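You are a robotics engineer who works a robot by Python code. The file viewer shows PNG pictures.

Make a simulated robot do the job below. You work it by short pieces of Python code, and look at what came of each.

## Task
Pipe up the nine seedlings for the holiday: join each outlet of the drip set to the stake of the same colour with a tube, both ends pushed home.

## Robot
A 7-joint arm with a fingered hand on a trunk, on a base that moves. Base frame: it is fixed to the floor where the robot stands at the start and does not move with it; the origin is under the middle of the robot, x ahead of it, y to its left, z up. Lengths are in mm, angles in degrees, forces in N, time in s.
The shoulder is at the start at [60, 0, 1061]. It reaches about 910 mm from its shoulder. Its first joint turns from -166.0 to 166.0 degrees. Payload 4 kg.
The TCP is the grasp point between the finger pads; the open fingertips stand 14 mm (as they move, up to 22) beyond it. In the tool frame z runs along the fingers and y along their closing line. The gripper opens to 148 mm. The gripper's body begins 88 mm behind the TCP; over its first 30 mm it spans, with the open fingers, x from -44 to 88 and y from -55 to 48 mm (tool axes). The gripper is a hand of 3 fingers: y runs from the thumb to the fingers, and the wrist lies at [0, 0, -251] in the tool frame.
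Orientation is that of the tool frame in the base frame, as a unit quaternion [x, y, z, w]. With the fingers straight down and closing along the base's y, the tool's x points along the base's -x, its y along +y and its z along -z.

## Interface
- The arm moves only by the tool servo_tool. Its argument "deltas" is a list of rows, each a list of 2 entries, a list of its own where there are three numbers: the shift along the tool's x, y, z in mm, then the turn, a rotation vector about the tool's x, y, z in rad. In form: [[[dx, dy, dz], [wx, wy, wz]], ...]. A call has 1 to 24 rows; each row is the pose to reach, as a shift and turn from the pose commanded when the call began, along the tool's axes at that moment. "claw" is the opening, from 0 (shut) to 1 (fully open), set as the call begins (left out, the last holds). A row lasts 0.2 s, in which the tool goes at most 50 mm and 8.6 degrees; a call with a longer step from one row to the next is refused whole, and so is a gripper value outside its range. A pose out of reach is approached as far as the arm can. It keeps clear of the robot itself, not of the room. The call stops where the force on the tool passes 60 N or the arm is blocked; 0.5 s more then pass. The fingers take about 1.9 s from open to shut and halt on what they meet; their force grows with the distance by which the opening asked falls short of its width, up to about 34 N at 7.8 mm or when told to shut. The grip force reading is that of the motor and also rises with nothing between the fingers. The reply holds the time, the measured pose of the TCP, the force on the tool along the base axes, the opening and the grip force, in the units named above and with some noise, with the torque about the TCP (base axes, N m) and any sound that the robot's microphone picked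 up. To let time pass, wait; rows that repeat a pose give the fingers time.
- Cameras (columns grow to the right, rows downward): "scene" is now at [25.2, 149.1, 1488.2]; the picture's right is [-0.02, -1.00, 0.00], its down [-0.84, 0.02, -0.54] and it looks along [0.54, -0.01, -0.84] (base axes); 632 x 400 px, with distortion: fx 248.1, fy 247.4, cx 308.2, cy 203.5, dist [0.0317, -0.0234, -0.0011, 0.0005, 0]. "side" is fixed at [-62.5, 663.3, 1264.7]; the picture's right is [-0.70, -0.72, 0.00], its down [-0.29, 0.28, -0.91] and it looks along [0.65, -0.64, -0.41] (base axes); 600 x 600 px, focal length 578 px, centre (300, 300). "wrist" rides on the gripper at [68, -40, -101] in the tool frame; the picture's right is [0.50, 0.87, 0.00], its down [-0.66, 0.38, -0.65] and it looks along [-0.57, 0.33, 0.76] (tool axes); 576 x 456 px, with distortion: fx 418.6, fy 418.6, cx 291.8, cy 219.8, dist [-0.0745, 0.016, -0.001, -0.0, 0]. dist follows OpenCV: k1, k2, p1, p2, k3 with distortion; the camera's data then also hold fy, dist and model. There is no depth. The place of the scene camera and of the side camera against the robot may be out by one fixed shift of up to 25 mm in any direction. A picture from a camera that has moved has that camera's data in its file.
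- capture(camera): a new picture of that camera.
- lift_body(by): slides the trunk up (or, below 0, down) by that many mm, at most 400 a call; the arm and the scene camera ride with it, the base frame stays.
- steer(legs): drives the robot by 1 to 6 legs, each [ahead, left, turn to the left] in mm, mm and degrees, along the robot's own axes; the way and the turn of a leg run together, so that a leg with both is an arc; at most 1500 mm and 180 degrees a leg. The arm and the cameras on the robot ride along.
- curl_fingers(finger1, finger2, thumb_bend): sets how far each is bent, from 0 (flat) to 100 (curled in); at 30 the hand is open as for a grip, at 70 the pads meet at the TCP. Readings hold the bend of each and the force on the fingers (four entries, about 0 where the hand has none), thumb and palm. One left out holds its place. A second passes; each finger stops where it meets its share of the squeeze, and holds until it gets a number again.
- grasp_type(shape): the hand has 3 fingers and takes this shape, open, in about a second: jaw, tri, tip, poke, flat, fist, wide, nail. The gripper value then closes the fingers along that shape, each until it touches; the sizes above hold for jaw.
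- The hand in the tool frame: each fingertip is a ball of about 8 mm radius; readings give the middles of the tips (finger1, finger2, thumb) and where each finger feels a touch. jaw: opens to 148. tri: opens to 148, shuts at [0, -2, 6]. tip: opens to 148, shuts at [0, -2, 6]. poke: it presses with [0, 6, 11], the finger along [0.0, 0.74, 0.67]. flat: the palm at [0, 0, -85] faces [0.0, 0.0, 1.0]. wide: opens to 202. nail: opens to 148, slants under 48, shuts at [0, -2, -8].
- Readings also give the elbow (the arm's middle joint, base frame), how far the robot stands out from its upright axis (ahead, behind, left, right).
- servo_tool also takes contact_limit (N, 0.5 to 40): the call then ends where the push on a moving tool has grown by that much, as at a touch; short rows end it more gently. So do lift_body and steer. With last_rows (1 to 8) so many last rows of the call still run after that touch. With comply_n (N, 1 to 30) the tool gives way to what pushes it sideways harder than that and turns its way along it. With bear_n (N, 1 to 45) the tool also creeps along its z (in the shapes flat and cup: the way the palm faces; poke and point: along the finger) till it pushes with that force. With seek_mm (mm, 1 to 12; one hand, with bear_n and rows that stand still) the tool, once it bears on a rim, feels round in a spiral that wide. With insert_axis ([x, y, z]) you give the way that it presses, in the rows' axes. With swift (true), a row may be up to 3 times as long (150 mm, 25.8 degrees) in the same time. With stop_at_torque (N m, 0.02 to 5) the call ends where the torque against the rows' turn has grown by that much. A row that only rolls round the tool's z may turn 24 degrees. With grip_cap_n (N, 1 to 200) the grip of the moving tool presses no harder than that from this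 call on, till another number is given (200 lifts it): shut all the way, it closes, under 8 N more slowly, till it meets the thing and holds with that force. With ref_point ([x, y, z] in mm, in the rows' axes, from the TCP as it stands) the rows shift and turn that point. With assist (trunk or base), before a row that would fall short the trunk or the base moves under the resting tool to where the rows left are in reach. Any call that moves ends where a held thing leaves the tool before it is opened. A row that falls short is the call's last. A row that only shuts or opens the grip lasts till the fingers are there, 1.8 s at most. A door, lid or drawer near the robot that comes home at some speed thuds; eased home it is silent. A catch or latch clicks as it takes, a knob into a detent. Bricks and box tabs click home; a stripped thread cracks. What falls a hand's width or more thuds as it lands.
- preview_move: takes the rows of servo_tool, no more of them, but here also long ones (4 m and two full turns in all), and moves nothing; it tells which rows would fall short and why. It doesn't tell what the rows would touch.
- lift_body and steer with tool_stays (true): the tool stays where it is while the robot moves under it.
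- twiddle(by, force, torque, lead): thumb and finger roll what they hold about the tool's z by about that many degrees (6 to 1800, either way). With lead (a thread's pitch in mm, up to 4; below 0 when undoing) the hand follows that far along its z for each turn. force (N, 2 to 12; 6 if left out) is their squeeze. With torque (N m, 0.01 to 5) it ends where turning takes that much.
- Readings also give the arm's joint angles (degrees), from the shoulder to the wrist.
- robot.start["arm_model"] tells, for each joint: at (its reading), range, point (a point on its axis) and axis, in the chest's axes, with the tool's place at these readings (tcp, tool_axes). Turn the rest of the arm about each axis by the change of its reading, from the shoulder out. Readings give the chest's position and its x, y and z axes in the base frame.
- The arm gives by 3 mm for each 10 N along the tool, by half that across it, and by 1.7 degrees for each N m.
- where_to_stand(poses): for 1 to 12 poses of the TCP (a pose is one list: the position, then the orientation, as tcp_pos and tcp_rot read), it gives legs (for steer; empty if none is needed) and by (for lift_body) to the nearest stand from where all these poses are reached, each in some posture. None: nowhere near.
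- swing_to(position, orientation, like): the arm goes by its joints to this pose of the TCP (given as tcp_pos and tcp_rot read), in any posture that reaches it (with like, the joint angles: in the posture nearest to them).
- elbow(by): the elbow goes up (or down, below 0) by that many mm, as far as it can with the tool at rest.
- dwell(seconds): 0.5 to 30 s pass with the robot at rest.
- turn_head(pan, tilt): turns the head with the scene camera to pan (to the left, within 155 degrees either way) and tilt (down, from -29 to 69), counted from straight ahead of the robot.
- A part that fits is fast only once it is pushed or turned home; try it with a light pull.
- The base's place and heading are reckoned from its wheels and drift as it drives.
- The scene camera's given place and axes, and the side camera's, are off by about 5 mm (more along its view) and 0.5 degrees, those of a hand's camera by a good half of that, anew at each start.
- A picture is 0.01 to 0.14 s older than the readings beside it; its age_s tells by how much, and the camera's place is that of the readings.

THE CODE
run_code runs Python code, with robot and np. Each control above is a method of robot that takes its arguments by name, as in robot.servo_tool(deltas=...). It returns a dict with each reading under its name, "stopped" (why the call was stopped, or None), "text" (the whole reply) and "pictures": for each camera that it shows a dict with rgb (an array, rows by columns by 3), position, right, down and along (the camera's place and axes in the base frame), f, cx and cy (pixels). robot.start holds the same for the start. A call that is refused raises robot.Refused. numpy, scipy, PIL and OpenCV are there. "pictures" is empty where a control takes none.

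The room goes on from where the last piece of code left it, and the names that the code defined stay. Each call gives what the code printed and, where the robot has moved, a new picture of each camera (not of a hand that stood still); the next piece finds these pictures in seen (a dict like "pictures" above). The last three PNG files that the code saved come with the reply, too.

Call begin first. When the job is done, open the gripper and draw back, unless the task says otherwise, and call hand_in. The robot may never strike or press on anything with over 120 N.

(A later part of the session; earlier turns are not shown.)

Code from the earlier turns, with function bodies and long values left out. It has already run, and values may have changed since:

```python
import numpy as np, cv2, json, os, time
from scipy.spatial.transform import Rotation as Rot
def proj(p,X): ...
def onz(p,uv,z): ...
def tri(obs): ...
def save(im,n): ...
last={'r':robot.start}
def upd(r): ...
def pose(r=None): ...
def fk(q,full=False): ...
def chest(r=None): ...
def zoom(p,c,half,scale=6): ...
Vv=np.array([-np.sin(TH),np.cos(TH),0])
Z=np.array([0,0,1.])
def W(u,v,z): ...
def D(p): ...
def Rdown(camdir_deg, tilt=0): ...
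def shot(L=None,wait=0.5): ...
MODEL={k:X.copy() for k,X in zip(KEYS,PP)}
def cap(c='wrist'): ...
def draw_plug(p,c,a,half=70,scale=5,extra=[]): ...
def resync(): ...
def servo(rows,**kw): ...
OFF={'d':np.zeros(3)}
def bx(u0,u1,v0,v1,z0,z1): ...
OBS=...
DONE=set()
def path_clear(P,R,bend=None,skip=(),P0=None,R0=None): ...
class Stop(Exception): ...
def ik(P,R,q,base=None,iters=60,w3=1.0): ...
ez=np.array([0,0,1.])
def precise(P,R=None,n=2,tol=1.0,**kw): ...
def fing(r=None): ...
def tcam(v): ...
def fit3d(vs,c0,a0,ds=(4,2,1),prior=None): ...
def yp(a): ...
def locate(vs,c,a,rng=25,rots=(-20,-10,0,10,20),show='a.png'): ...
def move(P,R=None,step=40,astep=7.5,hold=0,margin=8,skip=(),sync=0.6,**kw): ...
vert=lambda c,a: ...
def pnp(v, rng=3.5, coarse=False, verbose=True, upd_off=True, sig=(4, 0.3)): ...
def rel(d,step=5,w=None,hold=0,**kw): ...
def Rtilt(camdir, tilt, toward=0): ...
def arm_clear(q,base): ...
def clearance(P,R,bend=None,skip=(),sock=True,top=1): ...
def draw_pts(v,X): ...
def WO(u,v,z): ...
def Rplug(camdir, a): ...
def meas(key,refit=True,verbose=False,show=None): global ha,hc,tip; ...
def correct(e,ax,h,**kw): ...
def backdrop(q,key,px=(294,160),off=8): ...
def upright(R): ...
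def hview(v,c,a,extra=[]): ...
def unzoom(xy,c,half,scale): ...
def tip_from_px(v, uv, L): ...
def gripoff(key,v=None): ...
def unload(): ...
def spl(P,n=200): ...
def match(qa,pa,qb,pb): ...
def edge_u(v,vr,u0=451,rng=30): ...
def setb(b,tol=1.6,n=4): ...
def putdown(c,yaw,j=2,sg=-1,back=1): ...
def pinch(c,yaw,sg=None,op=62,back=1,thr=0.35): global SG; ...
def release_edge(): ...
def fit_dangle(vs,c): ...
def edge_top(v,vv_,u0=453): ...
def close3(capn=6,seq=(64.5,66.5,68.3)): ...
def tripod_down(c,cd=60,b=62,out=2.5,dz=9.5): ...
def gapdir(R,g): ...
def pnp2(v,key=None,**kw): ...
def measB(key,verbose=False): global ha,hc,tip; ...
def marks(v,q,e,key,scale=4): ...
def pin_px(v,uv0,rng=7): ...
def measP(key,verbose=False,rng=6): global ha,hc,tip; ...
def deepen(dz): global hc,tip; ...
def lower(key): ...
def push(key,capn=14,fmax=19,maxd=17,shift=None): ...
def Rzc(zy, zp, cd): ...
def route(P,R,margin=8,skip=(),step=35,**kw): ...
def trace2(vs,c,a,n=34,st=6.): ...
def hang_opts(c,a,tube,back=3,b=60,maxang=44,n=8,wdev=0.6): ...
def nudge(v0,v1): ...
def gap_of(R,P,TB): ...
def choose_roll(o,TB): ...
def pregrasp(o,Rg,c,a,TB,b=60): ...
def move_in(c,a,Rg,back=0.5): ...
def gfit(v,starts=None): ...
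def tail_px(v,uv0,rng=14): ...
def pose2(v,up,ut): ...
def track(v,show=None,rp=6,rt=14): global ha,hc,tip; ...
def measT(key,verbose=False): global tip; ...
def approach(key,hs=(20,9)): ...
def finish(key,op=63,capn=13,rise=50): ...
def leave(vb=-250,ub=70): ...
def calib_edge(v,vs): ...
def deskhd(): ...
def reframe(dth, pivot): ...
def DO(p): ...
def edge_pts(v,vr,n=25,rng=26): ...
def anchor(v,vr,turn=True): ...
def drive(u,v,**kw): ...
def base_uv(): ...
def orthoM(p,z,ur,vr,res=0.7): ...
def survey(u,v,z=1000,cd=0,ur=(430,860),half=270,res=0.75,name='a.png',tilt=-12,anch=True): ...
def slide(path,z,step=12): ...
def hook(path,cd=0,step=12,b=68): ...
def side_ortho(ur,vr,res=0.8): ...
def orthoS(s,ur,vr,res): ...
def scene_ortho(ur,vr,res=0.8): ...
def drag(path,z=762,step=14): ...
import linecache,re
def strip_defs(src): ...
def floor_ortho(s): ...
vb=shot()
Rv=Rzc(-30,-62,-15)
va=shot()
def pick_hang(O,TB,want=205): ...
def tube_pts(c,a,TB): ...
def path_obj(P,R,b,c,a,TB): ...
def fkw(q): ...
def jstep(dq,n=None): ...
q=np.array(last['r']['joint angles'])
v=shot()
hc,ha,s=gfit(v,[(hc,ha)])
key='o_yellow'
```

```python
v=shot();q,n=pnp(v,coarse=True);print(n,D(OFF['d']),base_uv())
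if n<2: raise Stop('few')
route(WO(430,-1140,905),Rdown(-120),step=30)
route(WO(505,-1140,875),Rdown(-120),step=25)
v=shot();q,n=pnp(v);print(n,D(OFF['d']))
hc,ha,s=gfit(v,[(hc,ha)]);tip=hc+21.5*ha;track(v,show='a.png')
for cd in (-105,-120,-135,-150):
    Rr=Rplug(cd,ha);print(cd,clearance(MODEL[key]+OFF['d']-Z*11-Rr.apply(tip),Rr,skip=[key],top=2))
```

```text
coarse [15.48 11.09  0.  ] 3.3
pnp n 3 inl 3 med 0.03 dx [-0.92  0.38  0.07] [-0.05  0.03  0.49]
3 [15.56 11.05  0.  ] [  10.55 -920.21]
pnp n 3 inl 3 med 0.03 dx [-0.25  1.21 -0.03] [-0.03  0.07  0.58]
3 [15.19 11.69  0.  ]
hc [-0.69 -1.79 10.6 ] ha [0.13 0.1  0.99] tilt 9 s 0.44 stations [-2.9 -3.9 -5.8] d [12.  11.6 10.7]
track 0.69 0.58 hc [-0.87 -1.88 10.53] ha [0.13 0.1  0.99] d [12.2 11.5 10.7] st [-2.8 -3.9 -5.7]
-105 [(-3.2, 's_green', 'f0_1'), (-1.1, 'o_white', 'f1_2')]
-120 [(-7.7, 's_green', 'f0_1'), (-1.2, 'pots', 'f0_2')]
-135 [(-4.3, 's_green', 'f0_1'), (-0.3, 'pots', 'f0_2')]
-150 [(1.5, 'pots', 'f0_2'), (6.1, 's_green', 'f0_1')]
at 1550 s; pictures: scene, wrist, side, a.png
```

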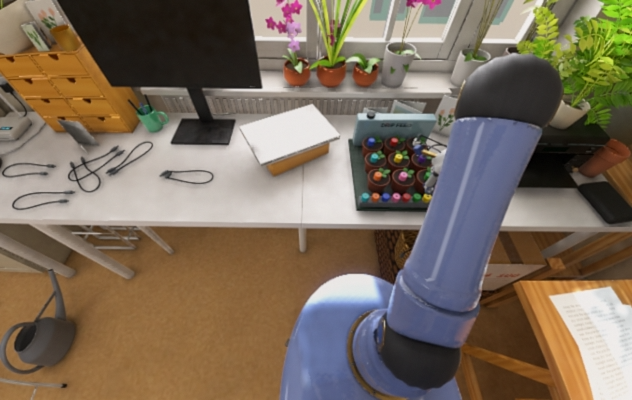

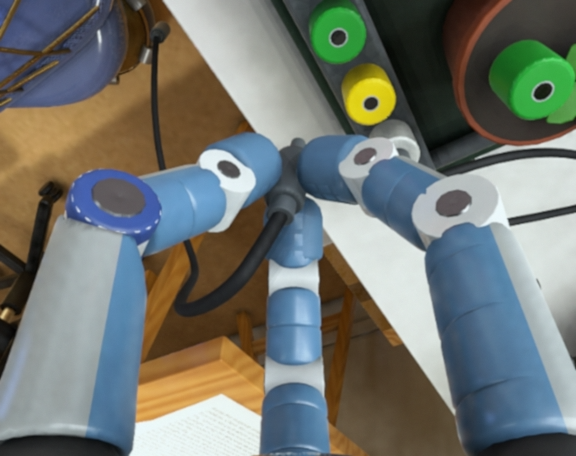

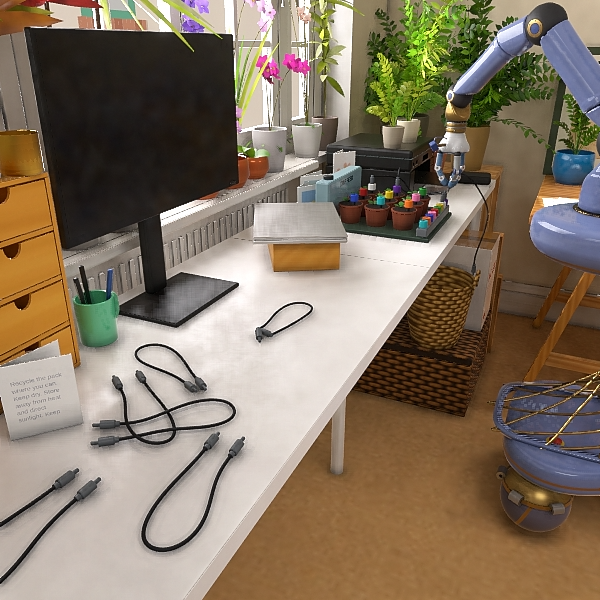

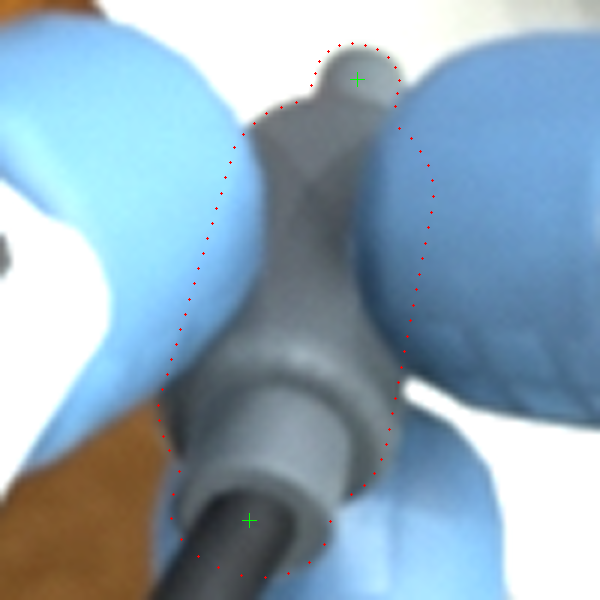

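```python
def best_cd(key,cds,bo=63):
    out=[]
    for cd in cds:
        Rr=Rplug(cd,ha);P=MODEL[key]+OFF['d']-Z*11-Rr.apply(tip)
        c1=clearance(P,Rr,[67.5]*3,skip=[key],top=2);c2=clearance(P,Rr,[bo]*3,skip=[key]);q,e=ik(P,Rr,last['r']['joint angles'],iters=30)
        print(cd,c1,c2,np.round(q[[0,4,5,6]]),round(e,1))
best_cd(key,range(-140,-191,-10))
```

```text
-140 [(-1.9, 'pots', 'f0_2'), (-1.8, 's_green', 'f0_1')] (-6.3, 'pots', 'f0_2') [22.  8. 62. 48.] 0.0
-150 [(-0.2, 'pots', 'f0_2'), (5.8, 's_green', 'f0_1')] (-5.8, 'pots', 'f0_2') [23. 10. 62. 55.] 0.0
-160 [(1.9, 'pots', 'f0_2'), (10.2, 'o_white', 'f0_2')] (-3.3, 'pots', 'f0_2') [23. 12. 62. 63.] 0.0
-170 [(4.5, 'pots', 'f0_2'), (5.6, 'o_white', 'f0_1')] (0.3, 'pots', 'f0_2') [23. 15. 61. 71.] 0.0
-180 [(0.5, 'o_white', 'f0_1'), (7.7, 'pots', 'f0_2')] (0.7, 'o_white', 'f0_2') [23. 18. 60. 79.] 0.0
-190 [(-4.1, 'o_white', 'f0_1'), (8.0, 'pots', 'f2_2')] (-4.9, 'o_white', 'f0_2') [23. 20. 59. 86.] 0.0
at 1550 s; pictures: none, as the robot has not moved
```

```python
cd=-168
Rr=Rplug(cd,ha);route(MODEL[key]+OFF['d']+Z*50-Rr.apply(tip),Rr,step=20)
d=approach(key)
```

```text
track 0.84 0.58 hc [-0.44 -1.51 11.09] ha [0.14 0.09 0.99] d [11.7 11.5 11. ] st [-3.4 -4.7 -6.2]
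  pin-hole [-0.22 -0.31 46.81] tilt [0.3 0.3] n 5 True F [0.05, -0.14, 0.06]
clear at home (6.4, 'pots', 'f0_2')
track 0.82 0.59 hc [-0.41 -1.43 11.03] ha [0.14 0.09 0.99] d [11.7 11.5 11.1] st [-3.3 -4.6 -6.1]
  pin-hole [-0.22 -1.3  19.35] tilt [0.  0.1] n 4 True F [0.01, -0.14, 0.17]
track 0.71 0.57 hc [-0.59 -1.52 10.86] ha [0.13 0.09 0.99] d [11.8 11.4 11. ] st [-3.2 -4.3 -6. ]
  pin-hole [-0.66  0.59  9.75] tilt [-0.7  0.1] n 5 True F [0.24, -0.14, 0.11]
depth -2.1 None [-0.22, -0.81, 1.09]
  bend [69.0, 67.0, 67.0] tips [[8.8, 4.5, 5.8], [-9.6, 5.8, 7.0], [-0.3, -12.4, 5.2]] touch [[3.8, 1.8, 7.1], [-6.6, 2.4, 6.0], [-1.2, -7.2, 5.7]] ff [4.6, 6.6, 0.0, 0.0, 5.4, 0.0] F [-0.8, -0.9, 0.9] gf 4.3
at 1564 s; pictures: scene, wrist, side, a.png
```

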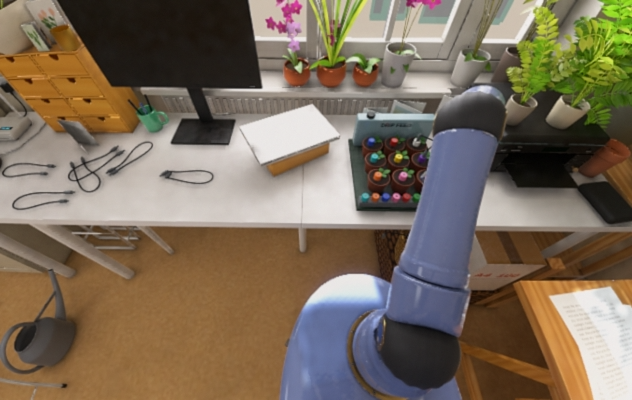

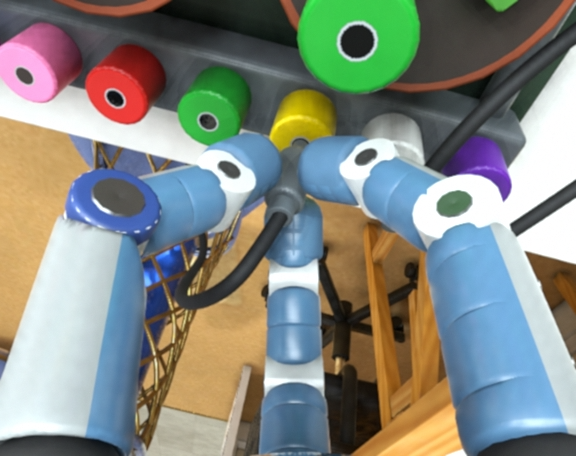

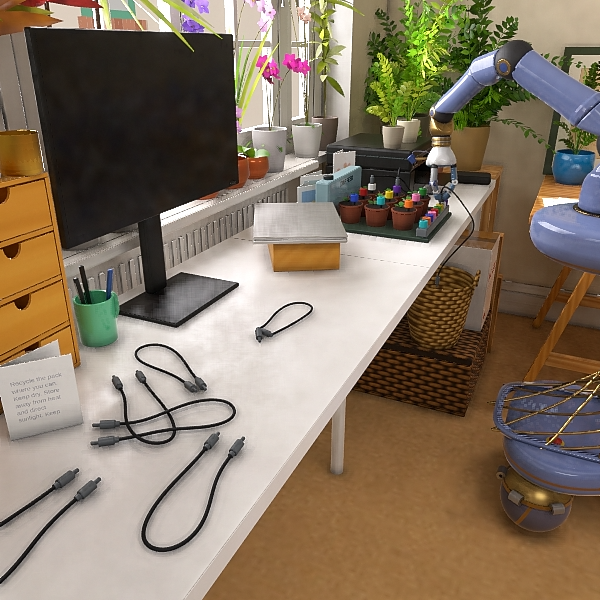

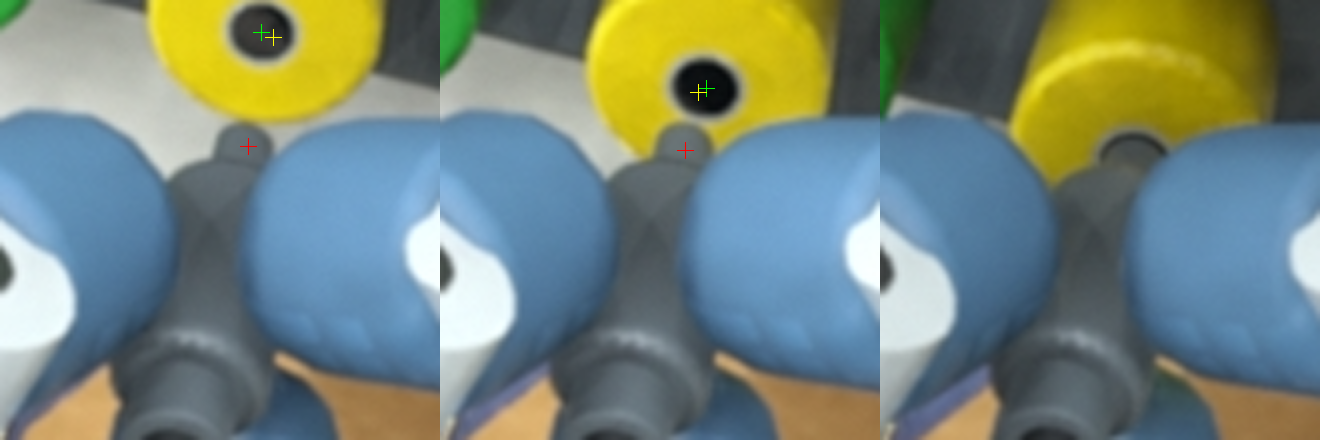

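```python
ok=finish(key,op=63.5);print(ok,DONE)
```

```text
2.0 dz 0.6 F [-0.1 -0.7  2.5] [11.8, 13.5] 12.9 [69.0, 68.0, 68.0]  
3.5 dz 2.2 F [ 0.5 -0.4  2.6] [12.6, 14.1] 13.4 [69.0, 68.0, 68.0]  
5.0 dz 2.0 F [ 0.1 -0.4  4.4] [12.7, 14.2] 13.6 [69.0, 68.0, 68.0]  
6.5 dz 3.8 F [-0.3 -0.7  6.7] [12.8, 14.6] 13.8 [69.0, 68.0, 68.0]  
8.0 dz 3.4 F [-0.4  0.1  7.8] [12.6, 15.0] 14.5 [70.0, 68.0, 68.0]  
9.5 dz 6.6 F [-0.7  0.  10.2] [12.7, 15.4] 15.1 [70.0, 68.0, 68.0]  
11.0 dz 6.6 F [-1.1  0.1 10.3] [12.8, 15.5] 15.1 [70.0, 68.0, 68.0]  
  >> ['heard: snap']
12.5 dz 8.1 F [0.3 0.4 8.4] [13.0, 15.1] 15.1 [70.0, 68.0, 68.0] SNAP 
14.0 dz 9.7 F [ 0.  -0.5  8.4] [13.5, 15.0] 16.0 [70.0, 68.0, 67.0] SNAP 
15.5 dz 10.0 F [-0.3 -1.5 11.8] [14.1, 15.9] 16.0 [70.0, 68.0, 67.0] SNAP 
17.0 dz 10.4 F [-0.3 -0.7 14.4] [14.4, 16.8] 16.6 [70.0, 68.0, 67.0] SNAP 
F [2.22, 0.82, 1.04]
rise None
True {'o_purple', 's_purple', 'o_yellow', 'o_white', 's_white'}
at 1580 s; pictures: scene, wrist, side, a.png
```

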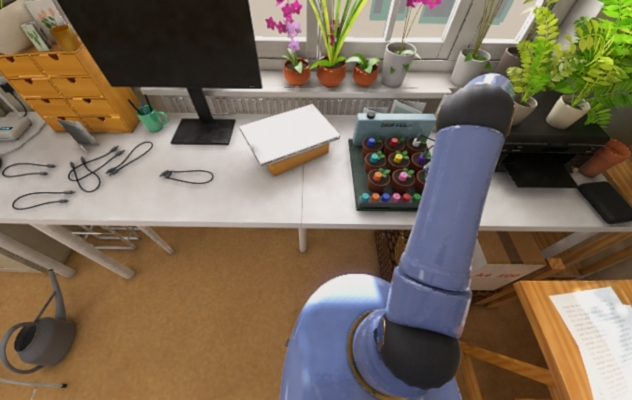

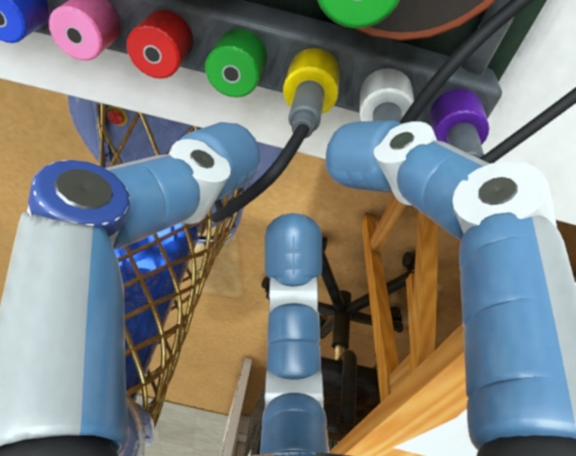

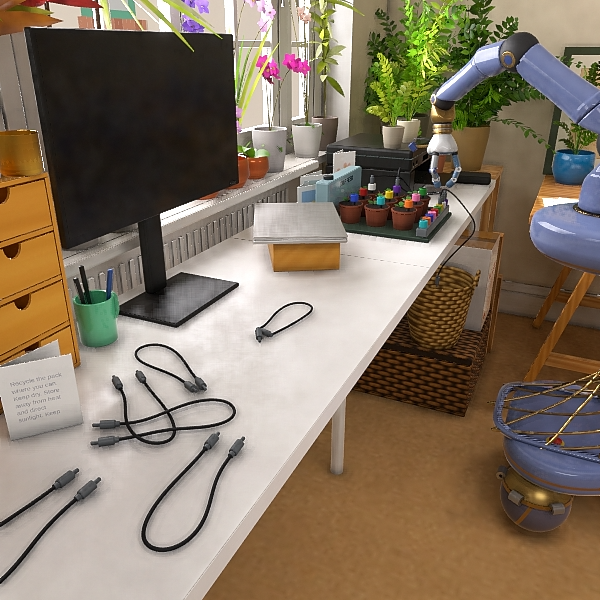

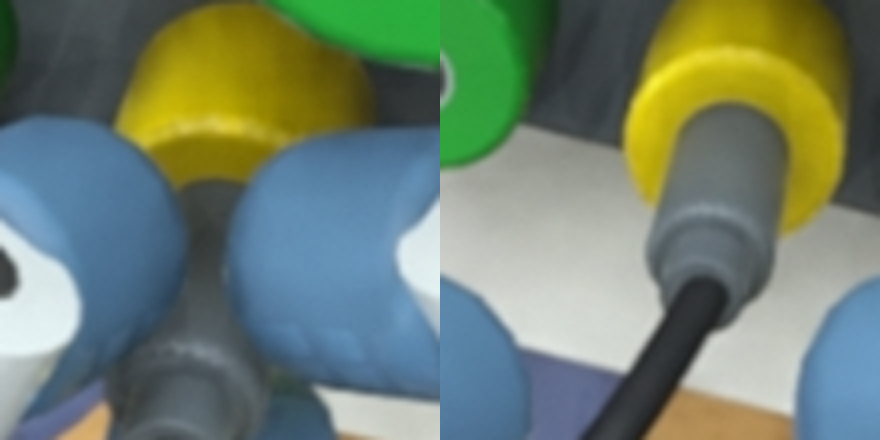

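```python
rel(Z*70,step=15,contact_limit=3)
setb([45]*3)
move(WO(440,-1080,950),Rdown(-90),step=30);move(WO(370,-1060,900),Rtilt(-10,10),step=30)
drive(-35,-949);v=shot();q,n=pnp(v);print(D(OFF['d']),last['r']['joint angles'])
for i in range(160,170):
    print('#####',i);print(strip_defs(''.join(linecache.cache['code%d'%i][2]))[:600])
```

```text
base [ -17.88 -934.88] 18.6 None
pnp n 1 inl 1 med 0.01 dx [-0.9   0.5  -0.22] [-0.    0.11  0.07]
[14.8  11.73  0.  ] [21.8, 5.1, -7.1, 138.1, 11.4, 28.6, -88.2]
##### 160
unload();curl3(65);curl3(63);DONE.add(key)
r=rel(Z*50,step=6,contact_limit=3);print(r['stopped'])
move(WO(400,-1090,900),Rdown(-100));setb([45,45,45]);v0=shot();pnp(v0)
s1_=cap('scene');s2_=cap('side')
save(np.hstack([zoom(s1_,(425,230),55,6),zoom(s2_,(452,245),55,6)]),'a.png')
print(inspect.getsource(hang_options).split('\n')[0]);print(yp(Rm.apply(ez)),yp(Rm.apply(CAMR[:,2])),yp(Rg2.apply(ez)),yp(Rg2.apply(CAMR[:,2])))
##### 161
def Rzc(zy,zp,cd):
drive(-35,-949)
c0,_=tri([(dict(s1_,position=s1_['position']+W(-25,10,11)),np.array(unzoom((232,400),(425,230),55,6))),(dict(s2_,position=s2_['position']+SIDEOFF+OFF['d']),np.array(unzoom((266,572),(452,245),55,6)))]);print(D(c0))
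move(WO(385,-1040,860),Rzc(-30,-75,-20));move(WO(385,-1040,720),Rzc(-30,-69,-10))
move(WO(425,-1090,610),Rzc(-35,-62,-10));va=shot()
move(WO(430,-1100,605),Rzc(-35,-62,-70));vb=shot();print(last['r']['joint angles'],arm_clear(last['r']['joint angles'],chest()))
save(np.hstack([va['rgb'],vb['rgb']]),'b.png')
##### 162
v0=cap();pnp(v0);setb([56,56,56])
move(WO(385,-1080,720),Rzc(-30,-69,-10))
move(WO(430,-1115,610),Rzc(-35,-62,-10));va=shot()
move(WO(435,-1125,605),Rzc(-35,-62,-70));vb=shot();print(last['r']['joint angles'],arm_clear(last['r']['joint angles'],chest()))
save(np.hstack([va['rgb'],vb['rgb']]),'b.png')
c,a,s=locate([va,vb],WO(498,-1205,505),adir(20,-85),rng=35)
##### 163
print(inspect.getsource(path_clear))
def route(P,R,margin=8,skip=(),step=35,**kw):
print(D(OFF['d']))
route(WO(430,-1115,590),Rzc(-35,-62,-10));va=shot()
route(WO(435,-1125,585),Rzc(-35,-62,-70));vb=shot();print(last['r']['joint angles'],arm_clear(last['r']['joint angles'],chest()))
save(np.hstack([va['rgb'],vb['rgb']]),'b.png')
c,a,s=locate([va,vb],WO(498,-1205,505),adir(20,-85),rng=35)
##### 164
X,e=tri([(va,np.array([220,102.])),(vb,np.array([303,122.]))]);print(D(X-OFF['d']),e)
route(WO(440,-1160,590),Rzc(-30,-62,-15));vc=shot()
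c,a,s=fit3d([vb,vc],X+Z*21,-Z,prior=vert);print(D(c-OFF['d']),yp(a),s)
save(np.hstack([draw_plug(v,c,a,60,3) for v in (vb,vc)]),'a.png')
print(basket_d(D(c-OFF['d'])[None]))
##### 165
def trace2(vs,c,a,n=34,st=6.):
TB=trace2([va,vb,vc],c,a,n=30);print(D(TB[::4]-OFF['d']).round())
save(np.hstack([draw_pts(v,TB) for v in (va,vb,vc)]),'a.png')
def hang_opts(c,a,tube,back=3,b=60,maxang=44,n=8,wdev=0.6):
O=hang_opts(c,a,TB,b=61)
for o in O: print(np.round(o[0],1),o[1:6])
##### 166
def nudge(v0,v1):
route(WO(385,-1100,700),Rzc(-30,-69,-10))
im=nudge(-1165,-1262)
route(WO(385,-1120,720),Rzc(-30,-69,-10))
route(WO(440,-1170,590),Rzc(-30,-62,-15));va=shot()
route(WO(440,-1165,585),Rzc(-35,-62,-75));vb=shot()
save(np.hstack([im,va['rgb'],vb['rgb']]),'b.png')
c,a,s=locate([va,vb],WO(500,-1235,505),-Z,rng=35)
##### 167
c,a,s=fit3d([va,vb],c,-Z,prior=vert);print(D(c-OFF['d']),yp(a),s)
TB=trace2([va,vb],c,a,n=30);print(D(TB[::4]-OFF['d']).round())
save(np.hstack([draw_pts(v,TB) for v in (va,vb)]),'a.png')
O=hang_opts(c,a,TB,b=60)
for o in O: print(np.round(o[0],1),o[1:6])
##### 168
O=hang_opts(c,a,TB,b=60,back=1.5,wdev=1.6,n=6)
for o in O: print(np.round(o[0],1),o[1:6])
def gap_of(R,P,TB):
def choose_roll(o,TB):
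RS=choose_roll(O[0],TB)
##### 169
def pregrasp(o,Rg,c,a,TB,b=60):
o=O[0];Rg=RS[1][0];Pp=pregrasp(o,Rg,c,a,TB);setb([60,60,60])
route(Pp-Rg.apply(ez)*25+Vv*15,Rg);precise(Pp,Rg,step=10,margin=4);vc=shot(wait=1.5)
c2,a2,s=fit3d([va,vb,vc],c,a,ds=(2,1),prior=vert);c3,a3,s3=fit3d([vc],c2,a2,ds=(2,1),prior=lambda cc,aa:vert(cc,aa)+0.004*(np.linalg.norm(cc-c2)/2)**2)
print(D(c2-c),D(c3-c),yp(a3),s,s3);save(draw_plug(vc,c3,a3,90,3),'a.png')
at 1592 s; pictures: scene, wrist, side
```

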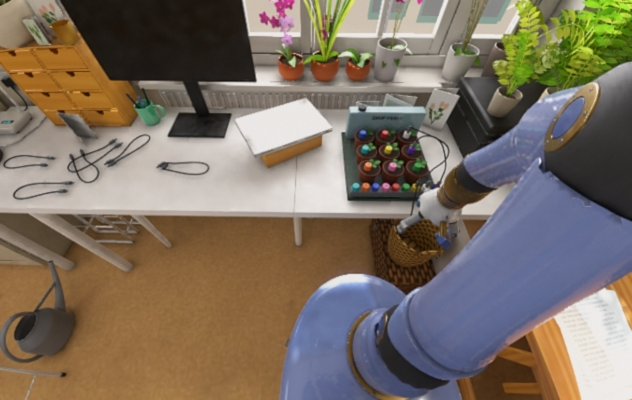

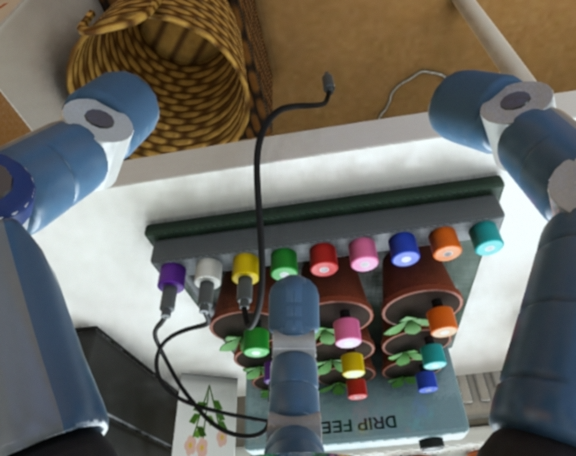

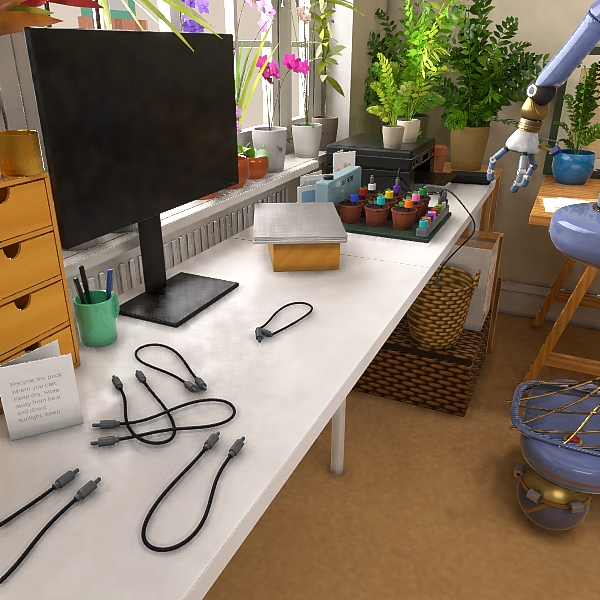

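```python
wv=cap();sd=dict(seen['side']);sd['position']=sd['position']+W(-10,13,0)+OFF['d']
save(zoom(sd,(450,250),60,6),'a.png')
for z in (480,510,540,570,600): print(z,DO(onz(wv,(329,83),z)),proj(sd,onz(wv,(329,83),z)))
```

```text
480 [  560.2  -1062.08   480.  ] [426.15 304.95]
510 [  540.75 -1062.77   510.  ] [432.91 297.59]
540 [  521.29 -1063.47   540.  ] [439.81 290.07]
570 [  501.84 -1064.16   570.  ] [446.86 282.4 ]
600 [  482.38 -1064.86   600.  ] [454.07 274.55]
at 1592 s; pictures: a.png
```

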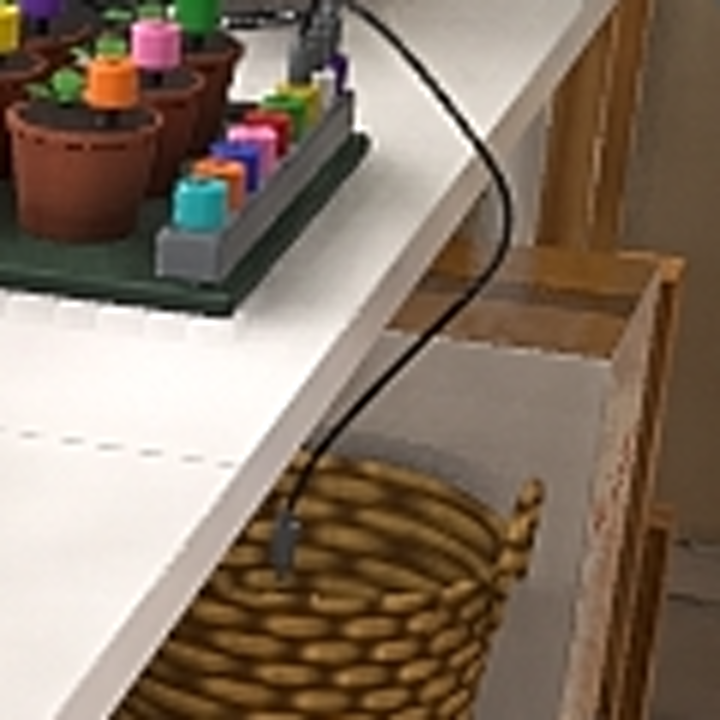

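```python
setb([56]*3)
c0=WO(508,-1064,560)
route(WO(360,-1010,730),Rzc(-20,-65,-10))
Rv=Rzc(-20,-52,-10);route(c0-Rv.apply(ez)*95-Z*5,Rv);va=shot()
Rv=Rzc(-25,-52,-75);route(c0-Rv.apply(ez)*95-Z*5,Rv);vb=shot()
print(last['r']['joint angles'],arm_clear(last['r']['joint angles'],chest()))
save(np.hstack([va['rgb'],vb['rgb']]),'b.png')
c,a,s=locate([va,vb],c0,-Z,rng=35)
```

```text
>> ['out of reach, approached as far as the arm can: row 3 (row 3: joint 4 at its end (1 is at the shoulder); short by 8.0 mm and 1.0 degrees)']
  move: stopped None err 103.8 8.9
[26.1, 17.4, 6.6, 146.8, 24.7, -0.3, -94.7]
Traceback (most recent call last):
  File "code224", line 3, in <module>
    route(WO(360,-1010,730),Rzc(-20,-65,-10))
    ~~~~~^^^^^^^^^^^^^^^^^^^^^^^^^^^^^^^^^^^^
  File "code163", line 5, in route
    if c[0]>=lim: return move(P,R,step=step,margin=None,**kw)
                         ~~~~^^^^^^^^^^^^^^^^^^^^^^^^^^^^^^^^
  File "code51", line 42, in move
    if r['stopped'] or e>15 or ea>5: print(r['joint angles']);raise Stop('move failed')
                                                              ^^^^^^^^^^^^^^^^^^^^^^^^^
Stop: move failed
at 1595 s; pictures: scene, wrist, side
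```

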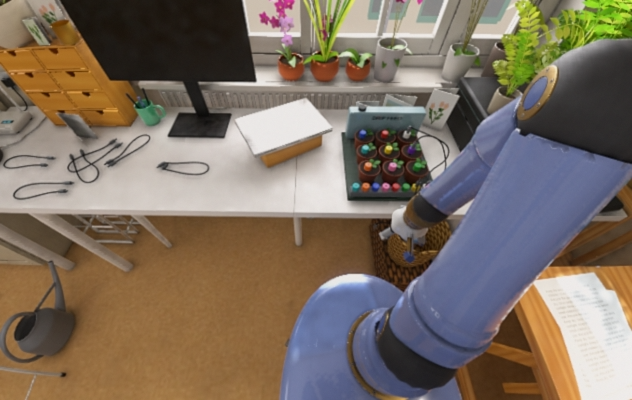

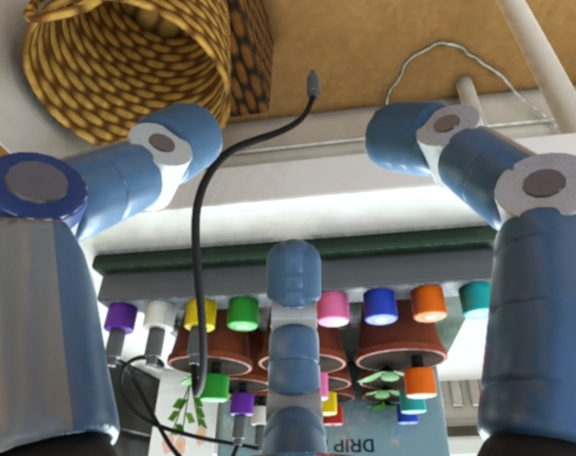

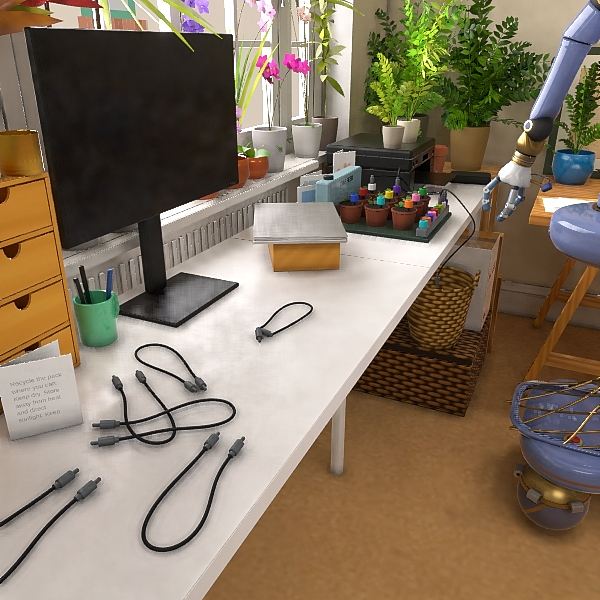

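```python
resync();drive(-45,-800,tool_stays=True);print(last['r']['joint angles'])
v=shot();q,n=pnp(v,coarse=True);print(D(OFF['d']))
c0=WO(508,-1064,560)
route(WO(365,-1020,730),Rzc(-28,-66,-10));print(last['r']['joint angles'])
Rv=Rzc(-28,-52,-10);route(c0-Rv.apply(ez)*95-Z*5,Rv);va=shot()
Rv=Rzc(-30,-52,-75);route(c0-Rv.apply(ez)*95-Z*5,Rv);vb=shot()
print(last['r']['joint angles'],arm_clear(last['r']['joint angles'],chest()))
save(np.hstack([va['rgb'],vb['rgb']]),'b.png')
c,a,s=locate([va,vb],c0,-Z,rng=35)
```

```text
base [ -27.3  -792.55] 18.4 None
[53.9, 26.1, 12.6, 129.5, 13.8, 10.9, -106.3]
coarse [-9.2  11.73  0.  ] 7.2
pnp n 1 inl 1 med 0.01 dx [ 0.47  1.41 -0.04] [0.01 0.01 0.37]
[-9.2  11.73  0.  ]
[50.6, 42.4, 15.6, 138.5, 12.8, -24.1, -104.1]
Traceback (most recent call last):
  File "code225", line 5, in <module>
    Rv=Rzc(-28,-52,-10);route(c0-Rv.apply(ez)*95-Z*5,Rv);va=shot()
                        ~~~~~^^^^^^^^^^^^^^^^^^^^^^^^^^^
  File "code163", line 16, in route
    raise Stop('no route %s end %s'%(c,clearance(P,R,skip=skip)))
Stop: no route (-17.3, 'desk', 'f1_0') end (-8.7, 'desk', 'f1_0')
at 1600 s; pictures: scene, wrist, side
```

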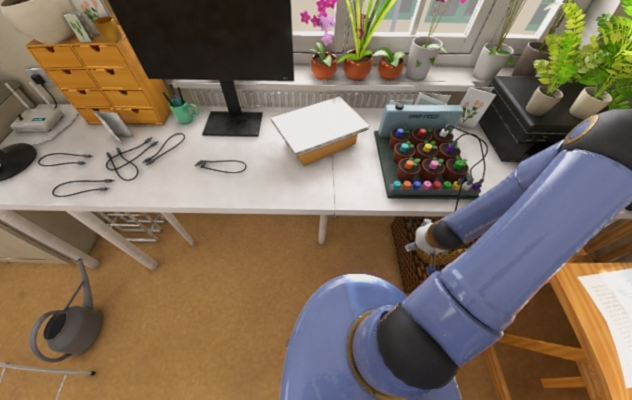

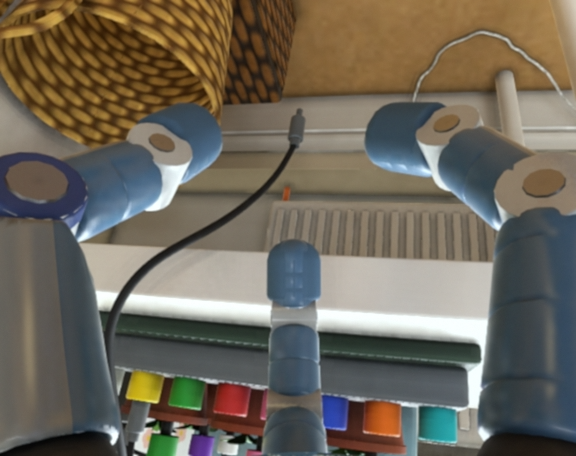

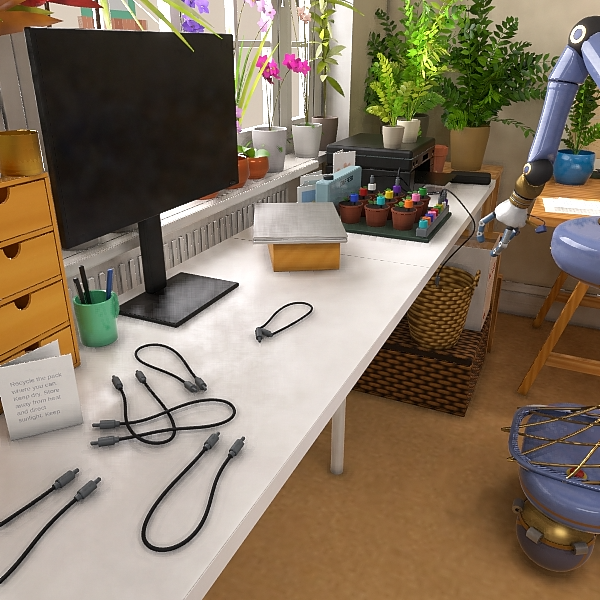

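```python
v=cap()
print(D(onz(v,[(130,294),(470,318)],735)),D(onz(v,[(130,244),(470,263)],710)))
OFF['d']=W(14.8,11.7,0)
vv=v['rgb'].copy()
for k in MODEL:
    if k.startswith('o_'): cv2.drawMarker(vv,tuple(np.round(proj(v,MODEL[k]+OFF['d'])).astype(int).tolist()),(255,0,0),cv2.MARKER_CROSS,8,1)
for z in (735,710):
    for t in np.arange(-1200,-900,15): cv2.circle(vv,tuple(np.round(proj(v,WO(451,t,z))).astype(int).tolist()),1,(255,0,0),-1)
save(cv2.resize(vv[220:],None,fx=2,fy=2),'a.png')
c0,e=tri([(wv,(329,83)),(v,(297,128))]);print(DO(c0),e)
```

```text
[[  464.76 -1132.52   735.  ]
 [  461.93  -939.3    735.  ]] [[  445.62 -1129.23   710.  ]
 [  450.72  -940.04   710.  ]]
[  497.32 -1066.47   573.69] [array([-2.2, -1.3]), array([2.8, 2. ])]
at 1600 s; pictures: a.png
```

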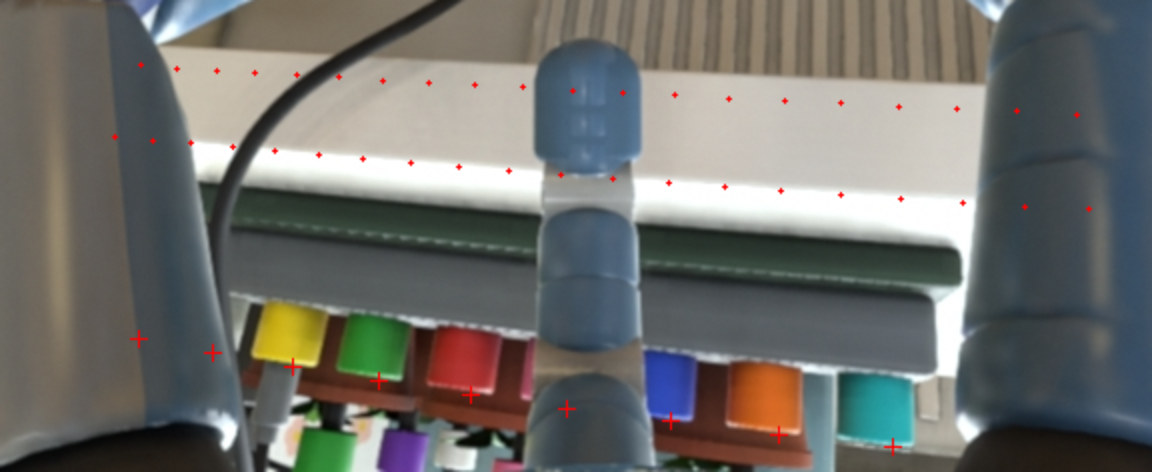

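```python
OBS['desk']=bx(451,1100,-2000,720,702,735);OFF['d']=W(14,15,0)
va=v
route(WO(400,-1010,630),Rzc(-35,-52,-15));vb=shot()
route(WO(410,-1010,620),Rzc(-38,-50,-70));vc=shot()
print(last['r']['joint angles'],arm_clear(last['r']['joint angles'],chest()))
c,a,s=locate([vb,vc],c0,-Z,rng=25)
TB=trace2([va,vb,vc],c,a,n=32);print(DO(c),DO(TB[::4]).round())
save(np.hstack([draw_pts(v_,TB) for v_ in (va,vb,vc)]),'b.png')
```

```text
[59.6, 81.9, 33.5, 124.2, 17.3, -65.5, -68.8] ((133, 'desk'), -1)
locate [0.39, 0.73] [array([ 0.2, -0.9]), array([0.5, 0.9])] -> [  512.96 -1057.87   572.63] [-33.7 -86.8] 0.54
[  498.96 -1072.87   572.63] [[  498. -1072.   590.]
 [  491. -1077.   612.]
 [  480. -1081.   634.]
 [  468. -1084.   654.]
 [  453. -1088.   672.]
 [  438. -1093.   690.]
 [  423. -1100.   708.]
 [  408. -1107.   725.]
 [  395. -1110.   745.]]
at 1604 s; pictures: scene, wrist, side, a.png, b.png
```

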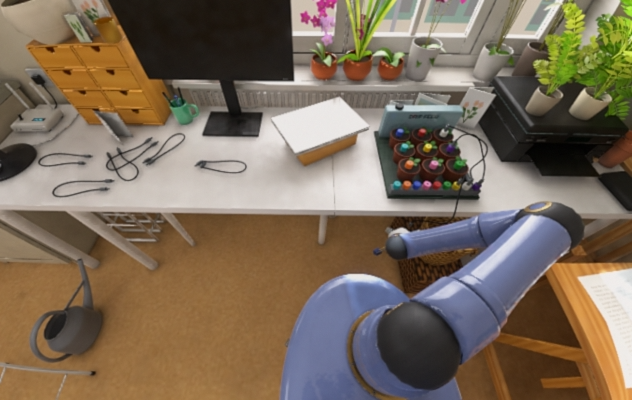

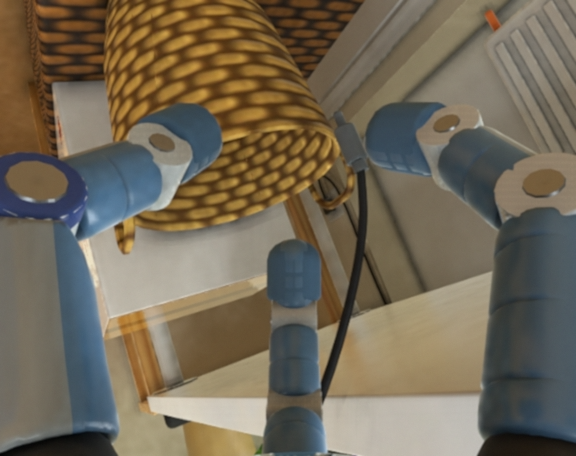

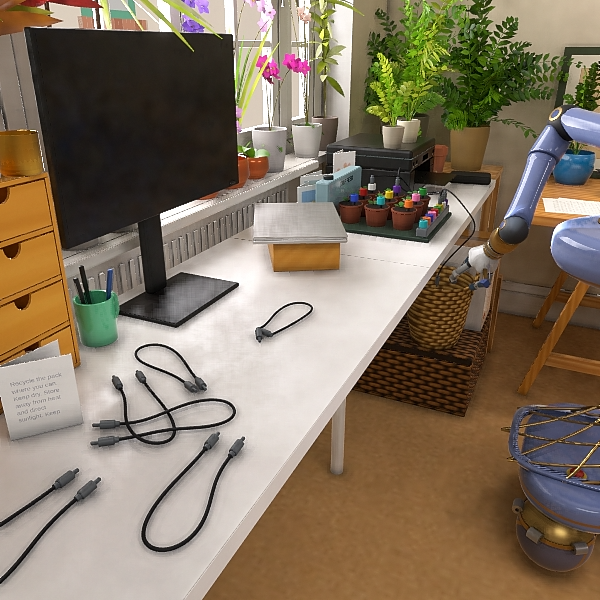

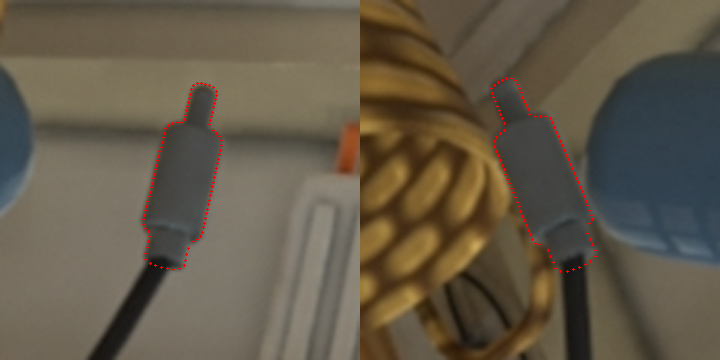

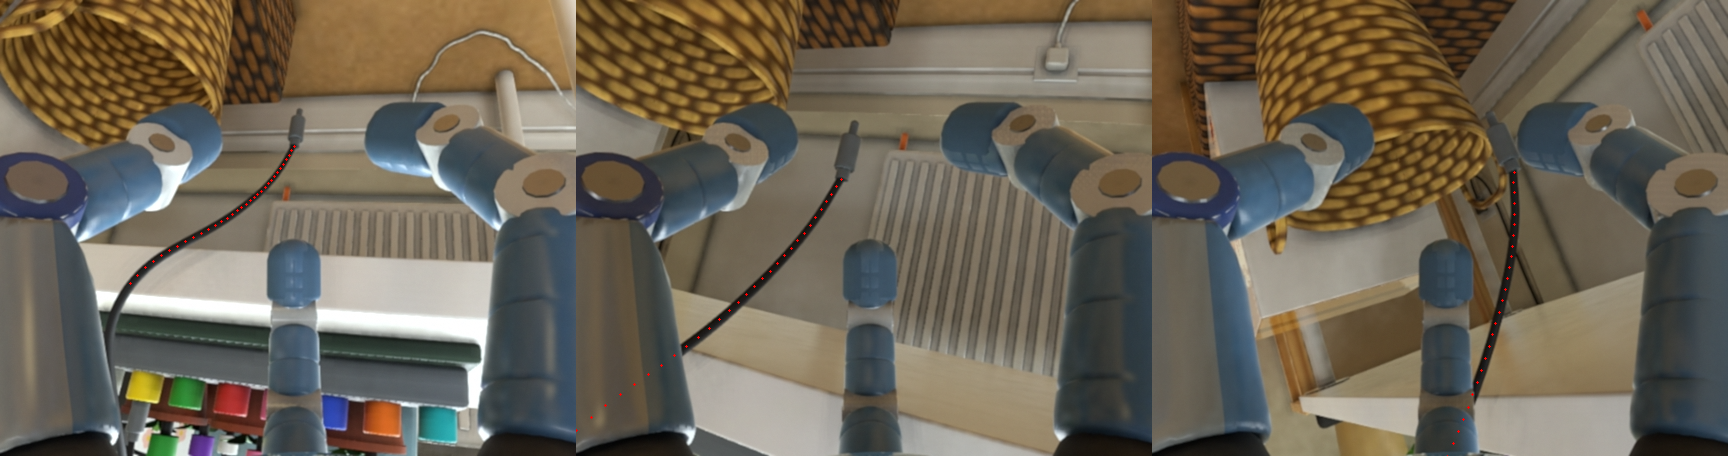

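```python
O=hang_opts(c,a,TB,b=60,back=1.5,wdev=1.0,n=12,maxang=54)
for o in O[:8]: print(np.round(o[0],1),o[1:6])
o,Rg=pick_hang(O,TB)
```

```text
0.4 (12.2, 99.0, 5.8, 45.0, array([-11.2, -42.1]))
0.4 (12.2, 110.5, 6.0, 45.0, array([-11.2, -42.1]))
0.4 (12.2, 107.4, 6.1, 45.0, array([-11.2, -42.1]))
0.4 (12.2, 104.6, 6.1, 45.0, array([-11.2, -42.1]))
0.4 (12.2, 102.2, 6.1, 45.0, array([-11.2, -42.1]))
0.4 (12.2, 99.4, 6.1, 45.0, array([-11.2, -42.1]))
0.4 (12.2, 100.5, 6.1, 45.0, array([-11.2, -42.1]))
-1.0 (19.0, 110.9, 9.1, 48.0, array([-11. , -39.1]))
pick -0.1 (12.2, 102.2, 6.1, 45.0, array([-11.2, -42.1])) gap 210 [ 33.  81.  -5.  99. -26. -50. -94.] 0.0 (12.2, 'desk', 'palm') ((88, 'desk'), 71) [0.7  0.09 0.71]
at 1604 s; pictures: none, as the robot has not moved
```

```python
upd(robot.elbow(by=120));resync();print(last['r']['joint angles'],arm_clear(last['r']['joint angles'],chest()))
O=hang_opts(c,a,TB,b=60,back=4,wdev=1.0,n=12,maxang=54);o,Rg=pick_hang(O,TB)
Pp=pregrasp(o,Rg,c,a,TB)
Pw=Pp-Rg.apply(ez)*30+Vv*25-Z*10
print(path_obj(Pw,Rg,56,c,a,TB),path_clear(Pw,Rg))
```

```text
[35.5, 71.2, 13.0, 124.6, 16.3, -57.5, -39.8] ((133, 'desk'), -1)
pick -1.4 (17.4, 104.1, 10.7, 48.0, array([-11. , -39.1])) gap 209 [ 32.  82.  -6. 100. -26. -55. -93.] 0.0 (17.4, 'desk', 'palm') ((96, 'desk'), 66) [0.74 0.09 0.67]
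pregrasp [ -0.  -0. -42.] 9.8 20.1
34.9 (14.4, 'desk', 'f1_0')
at 1605 s; pictures: scene, wrist, side
```

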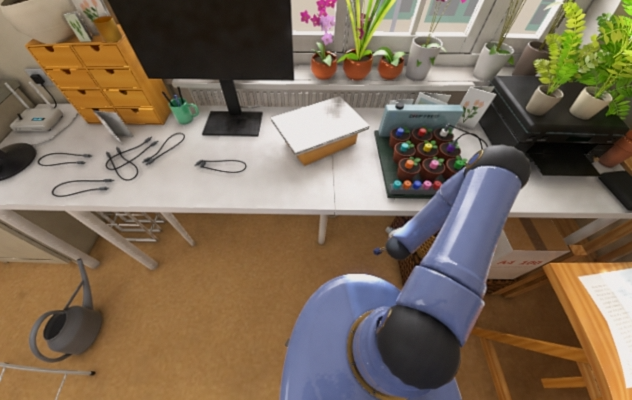

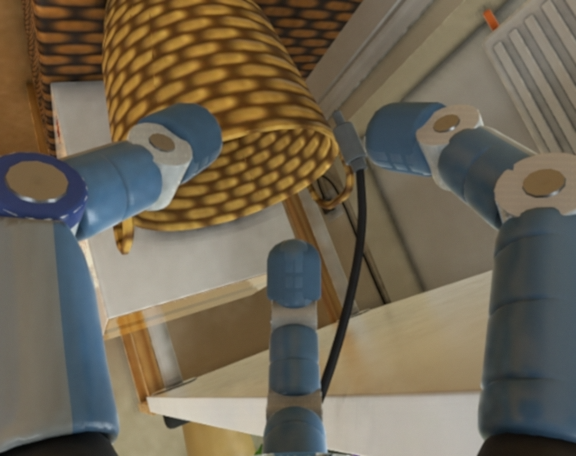

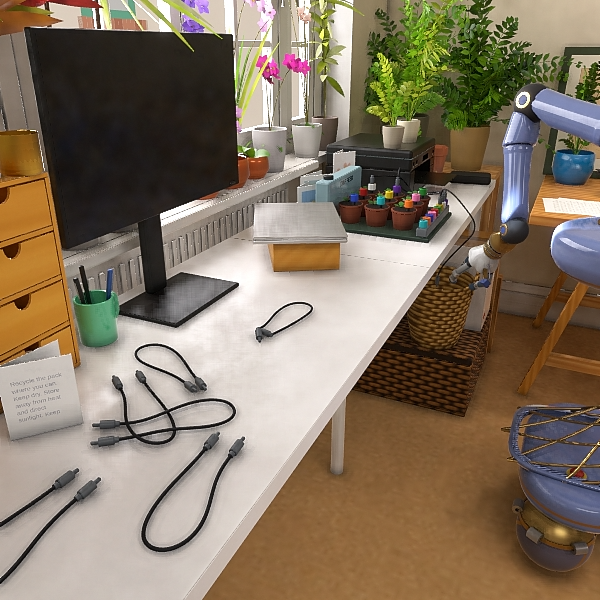

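```python
O=hang_opts(c,a,TB,b=60,back=4,wdev=2.2,n=12,maxang=54);O=[o for o in O if o[1]>9] or hang_opts(c,a,TB,b=60,back=4,wdev=1.0,n=12,maxang=54);o,Rg=pick_hang(O,TB)
Pp=pregrasp(o,Rg,c,a,TB)
Pw=Pp-Rg.apply(ez)*30+Vv*20-Z*10
route(Pw,Rg);setb([59]*3);print(path_obj(Pp,Rg,59,c,a,TB))
precise(Pp,Rg,step=10,margin=4);vd=shot(wait=1.0)
c2,a2,s=fit3d([vb,vc,vd],c,a,ds=(2,1),prior=lambda c_,a_:0.3*vert(c_,a_));c3,a3,s3=fit3d([vd],c2,a2,ds=(2,1),prior=lambda cc,aa:0.004*(np.degrees(np.arccos(min(1,aa@a2)))/3)**2+0.004*(np.linalg.norm(cc-c2)/2)**2)
print(D(c2-c),D(c3-c),yp(a3),s,s3,last['r']['joint angles'],arm_clear(last['r']['joint angles'],chest()))
v,c4,a4=move_in(c3,a3,Rg,back=4);save(np.hstack([draw_plug(vd,c3,a3,60,4),draw_plug(v,c4,a4,60,4)]),'a.png')
```

```text
pick -57.0 (10.7, 102.3, 5.3, 45.0, array([-11.2, -42.1])) gap 201 [ 33.  80.  -4. 100. -26. -50. -84.] 0.0 (10.7, 'desk', 'palm') ((88, 'desk'), 72) [ 0.71 -0.04  0.71]
pregrasp [ -0.  -0. -42.] 7.7 11.8
12.2
[-0.32  0.28  0.13] [0.1  0.36 0.2 ] [  5.3 -85.2] 0.5164926925640542 0.5221602825151058 [22.0, 78.4, -17.3, 109.2, -25.4, -60.1, -72.0] ((123, 'desk'), 49)
off [-2.73  1.48  2.25] axis [0.66 0.02 0.75] 0.54 None
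off [-0.02 -0.92 -0.52] axis [0.65 0.02 0.76] 0.51 None
at 1617 s; pictures: scene, wrist, side, a.png
```

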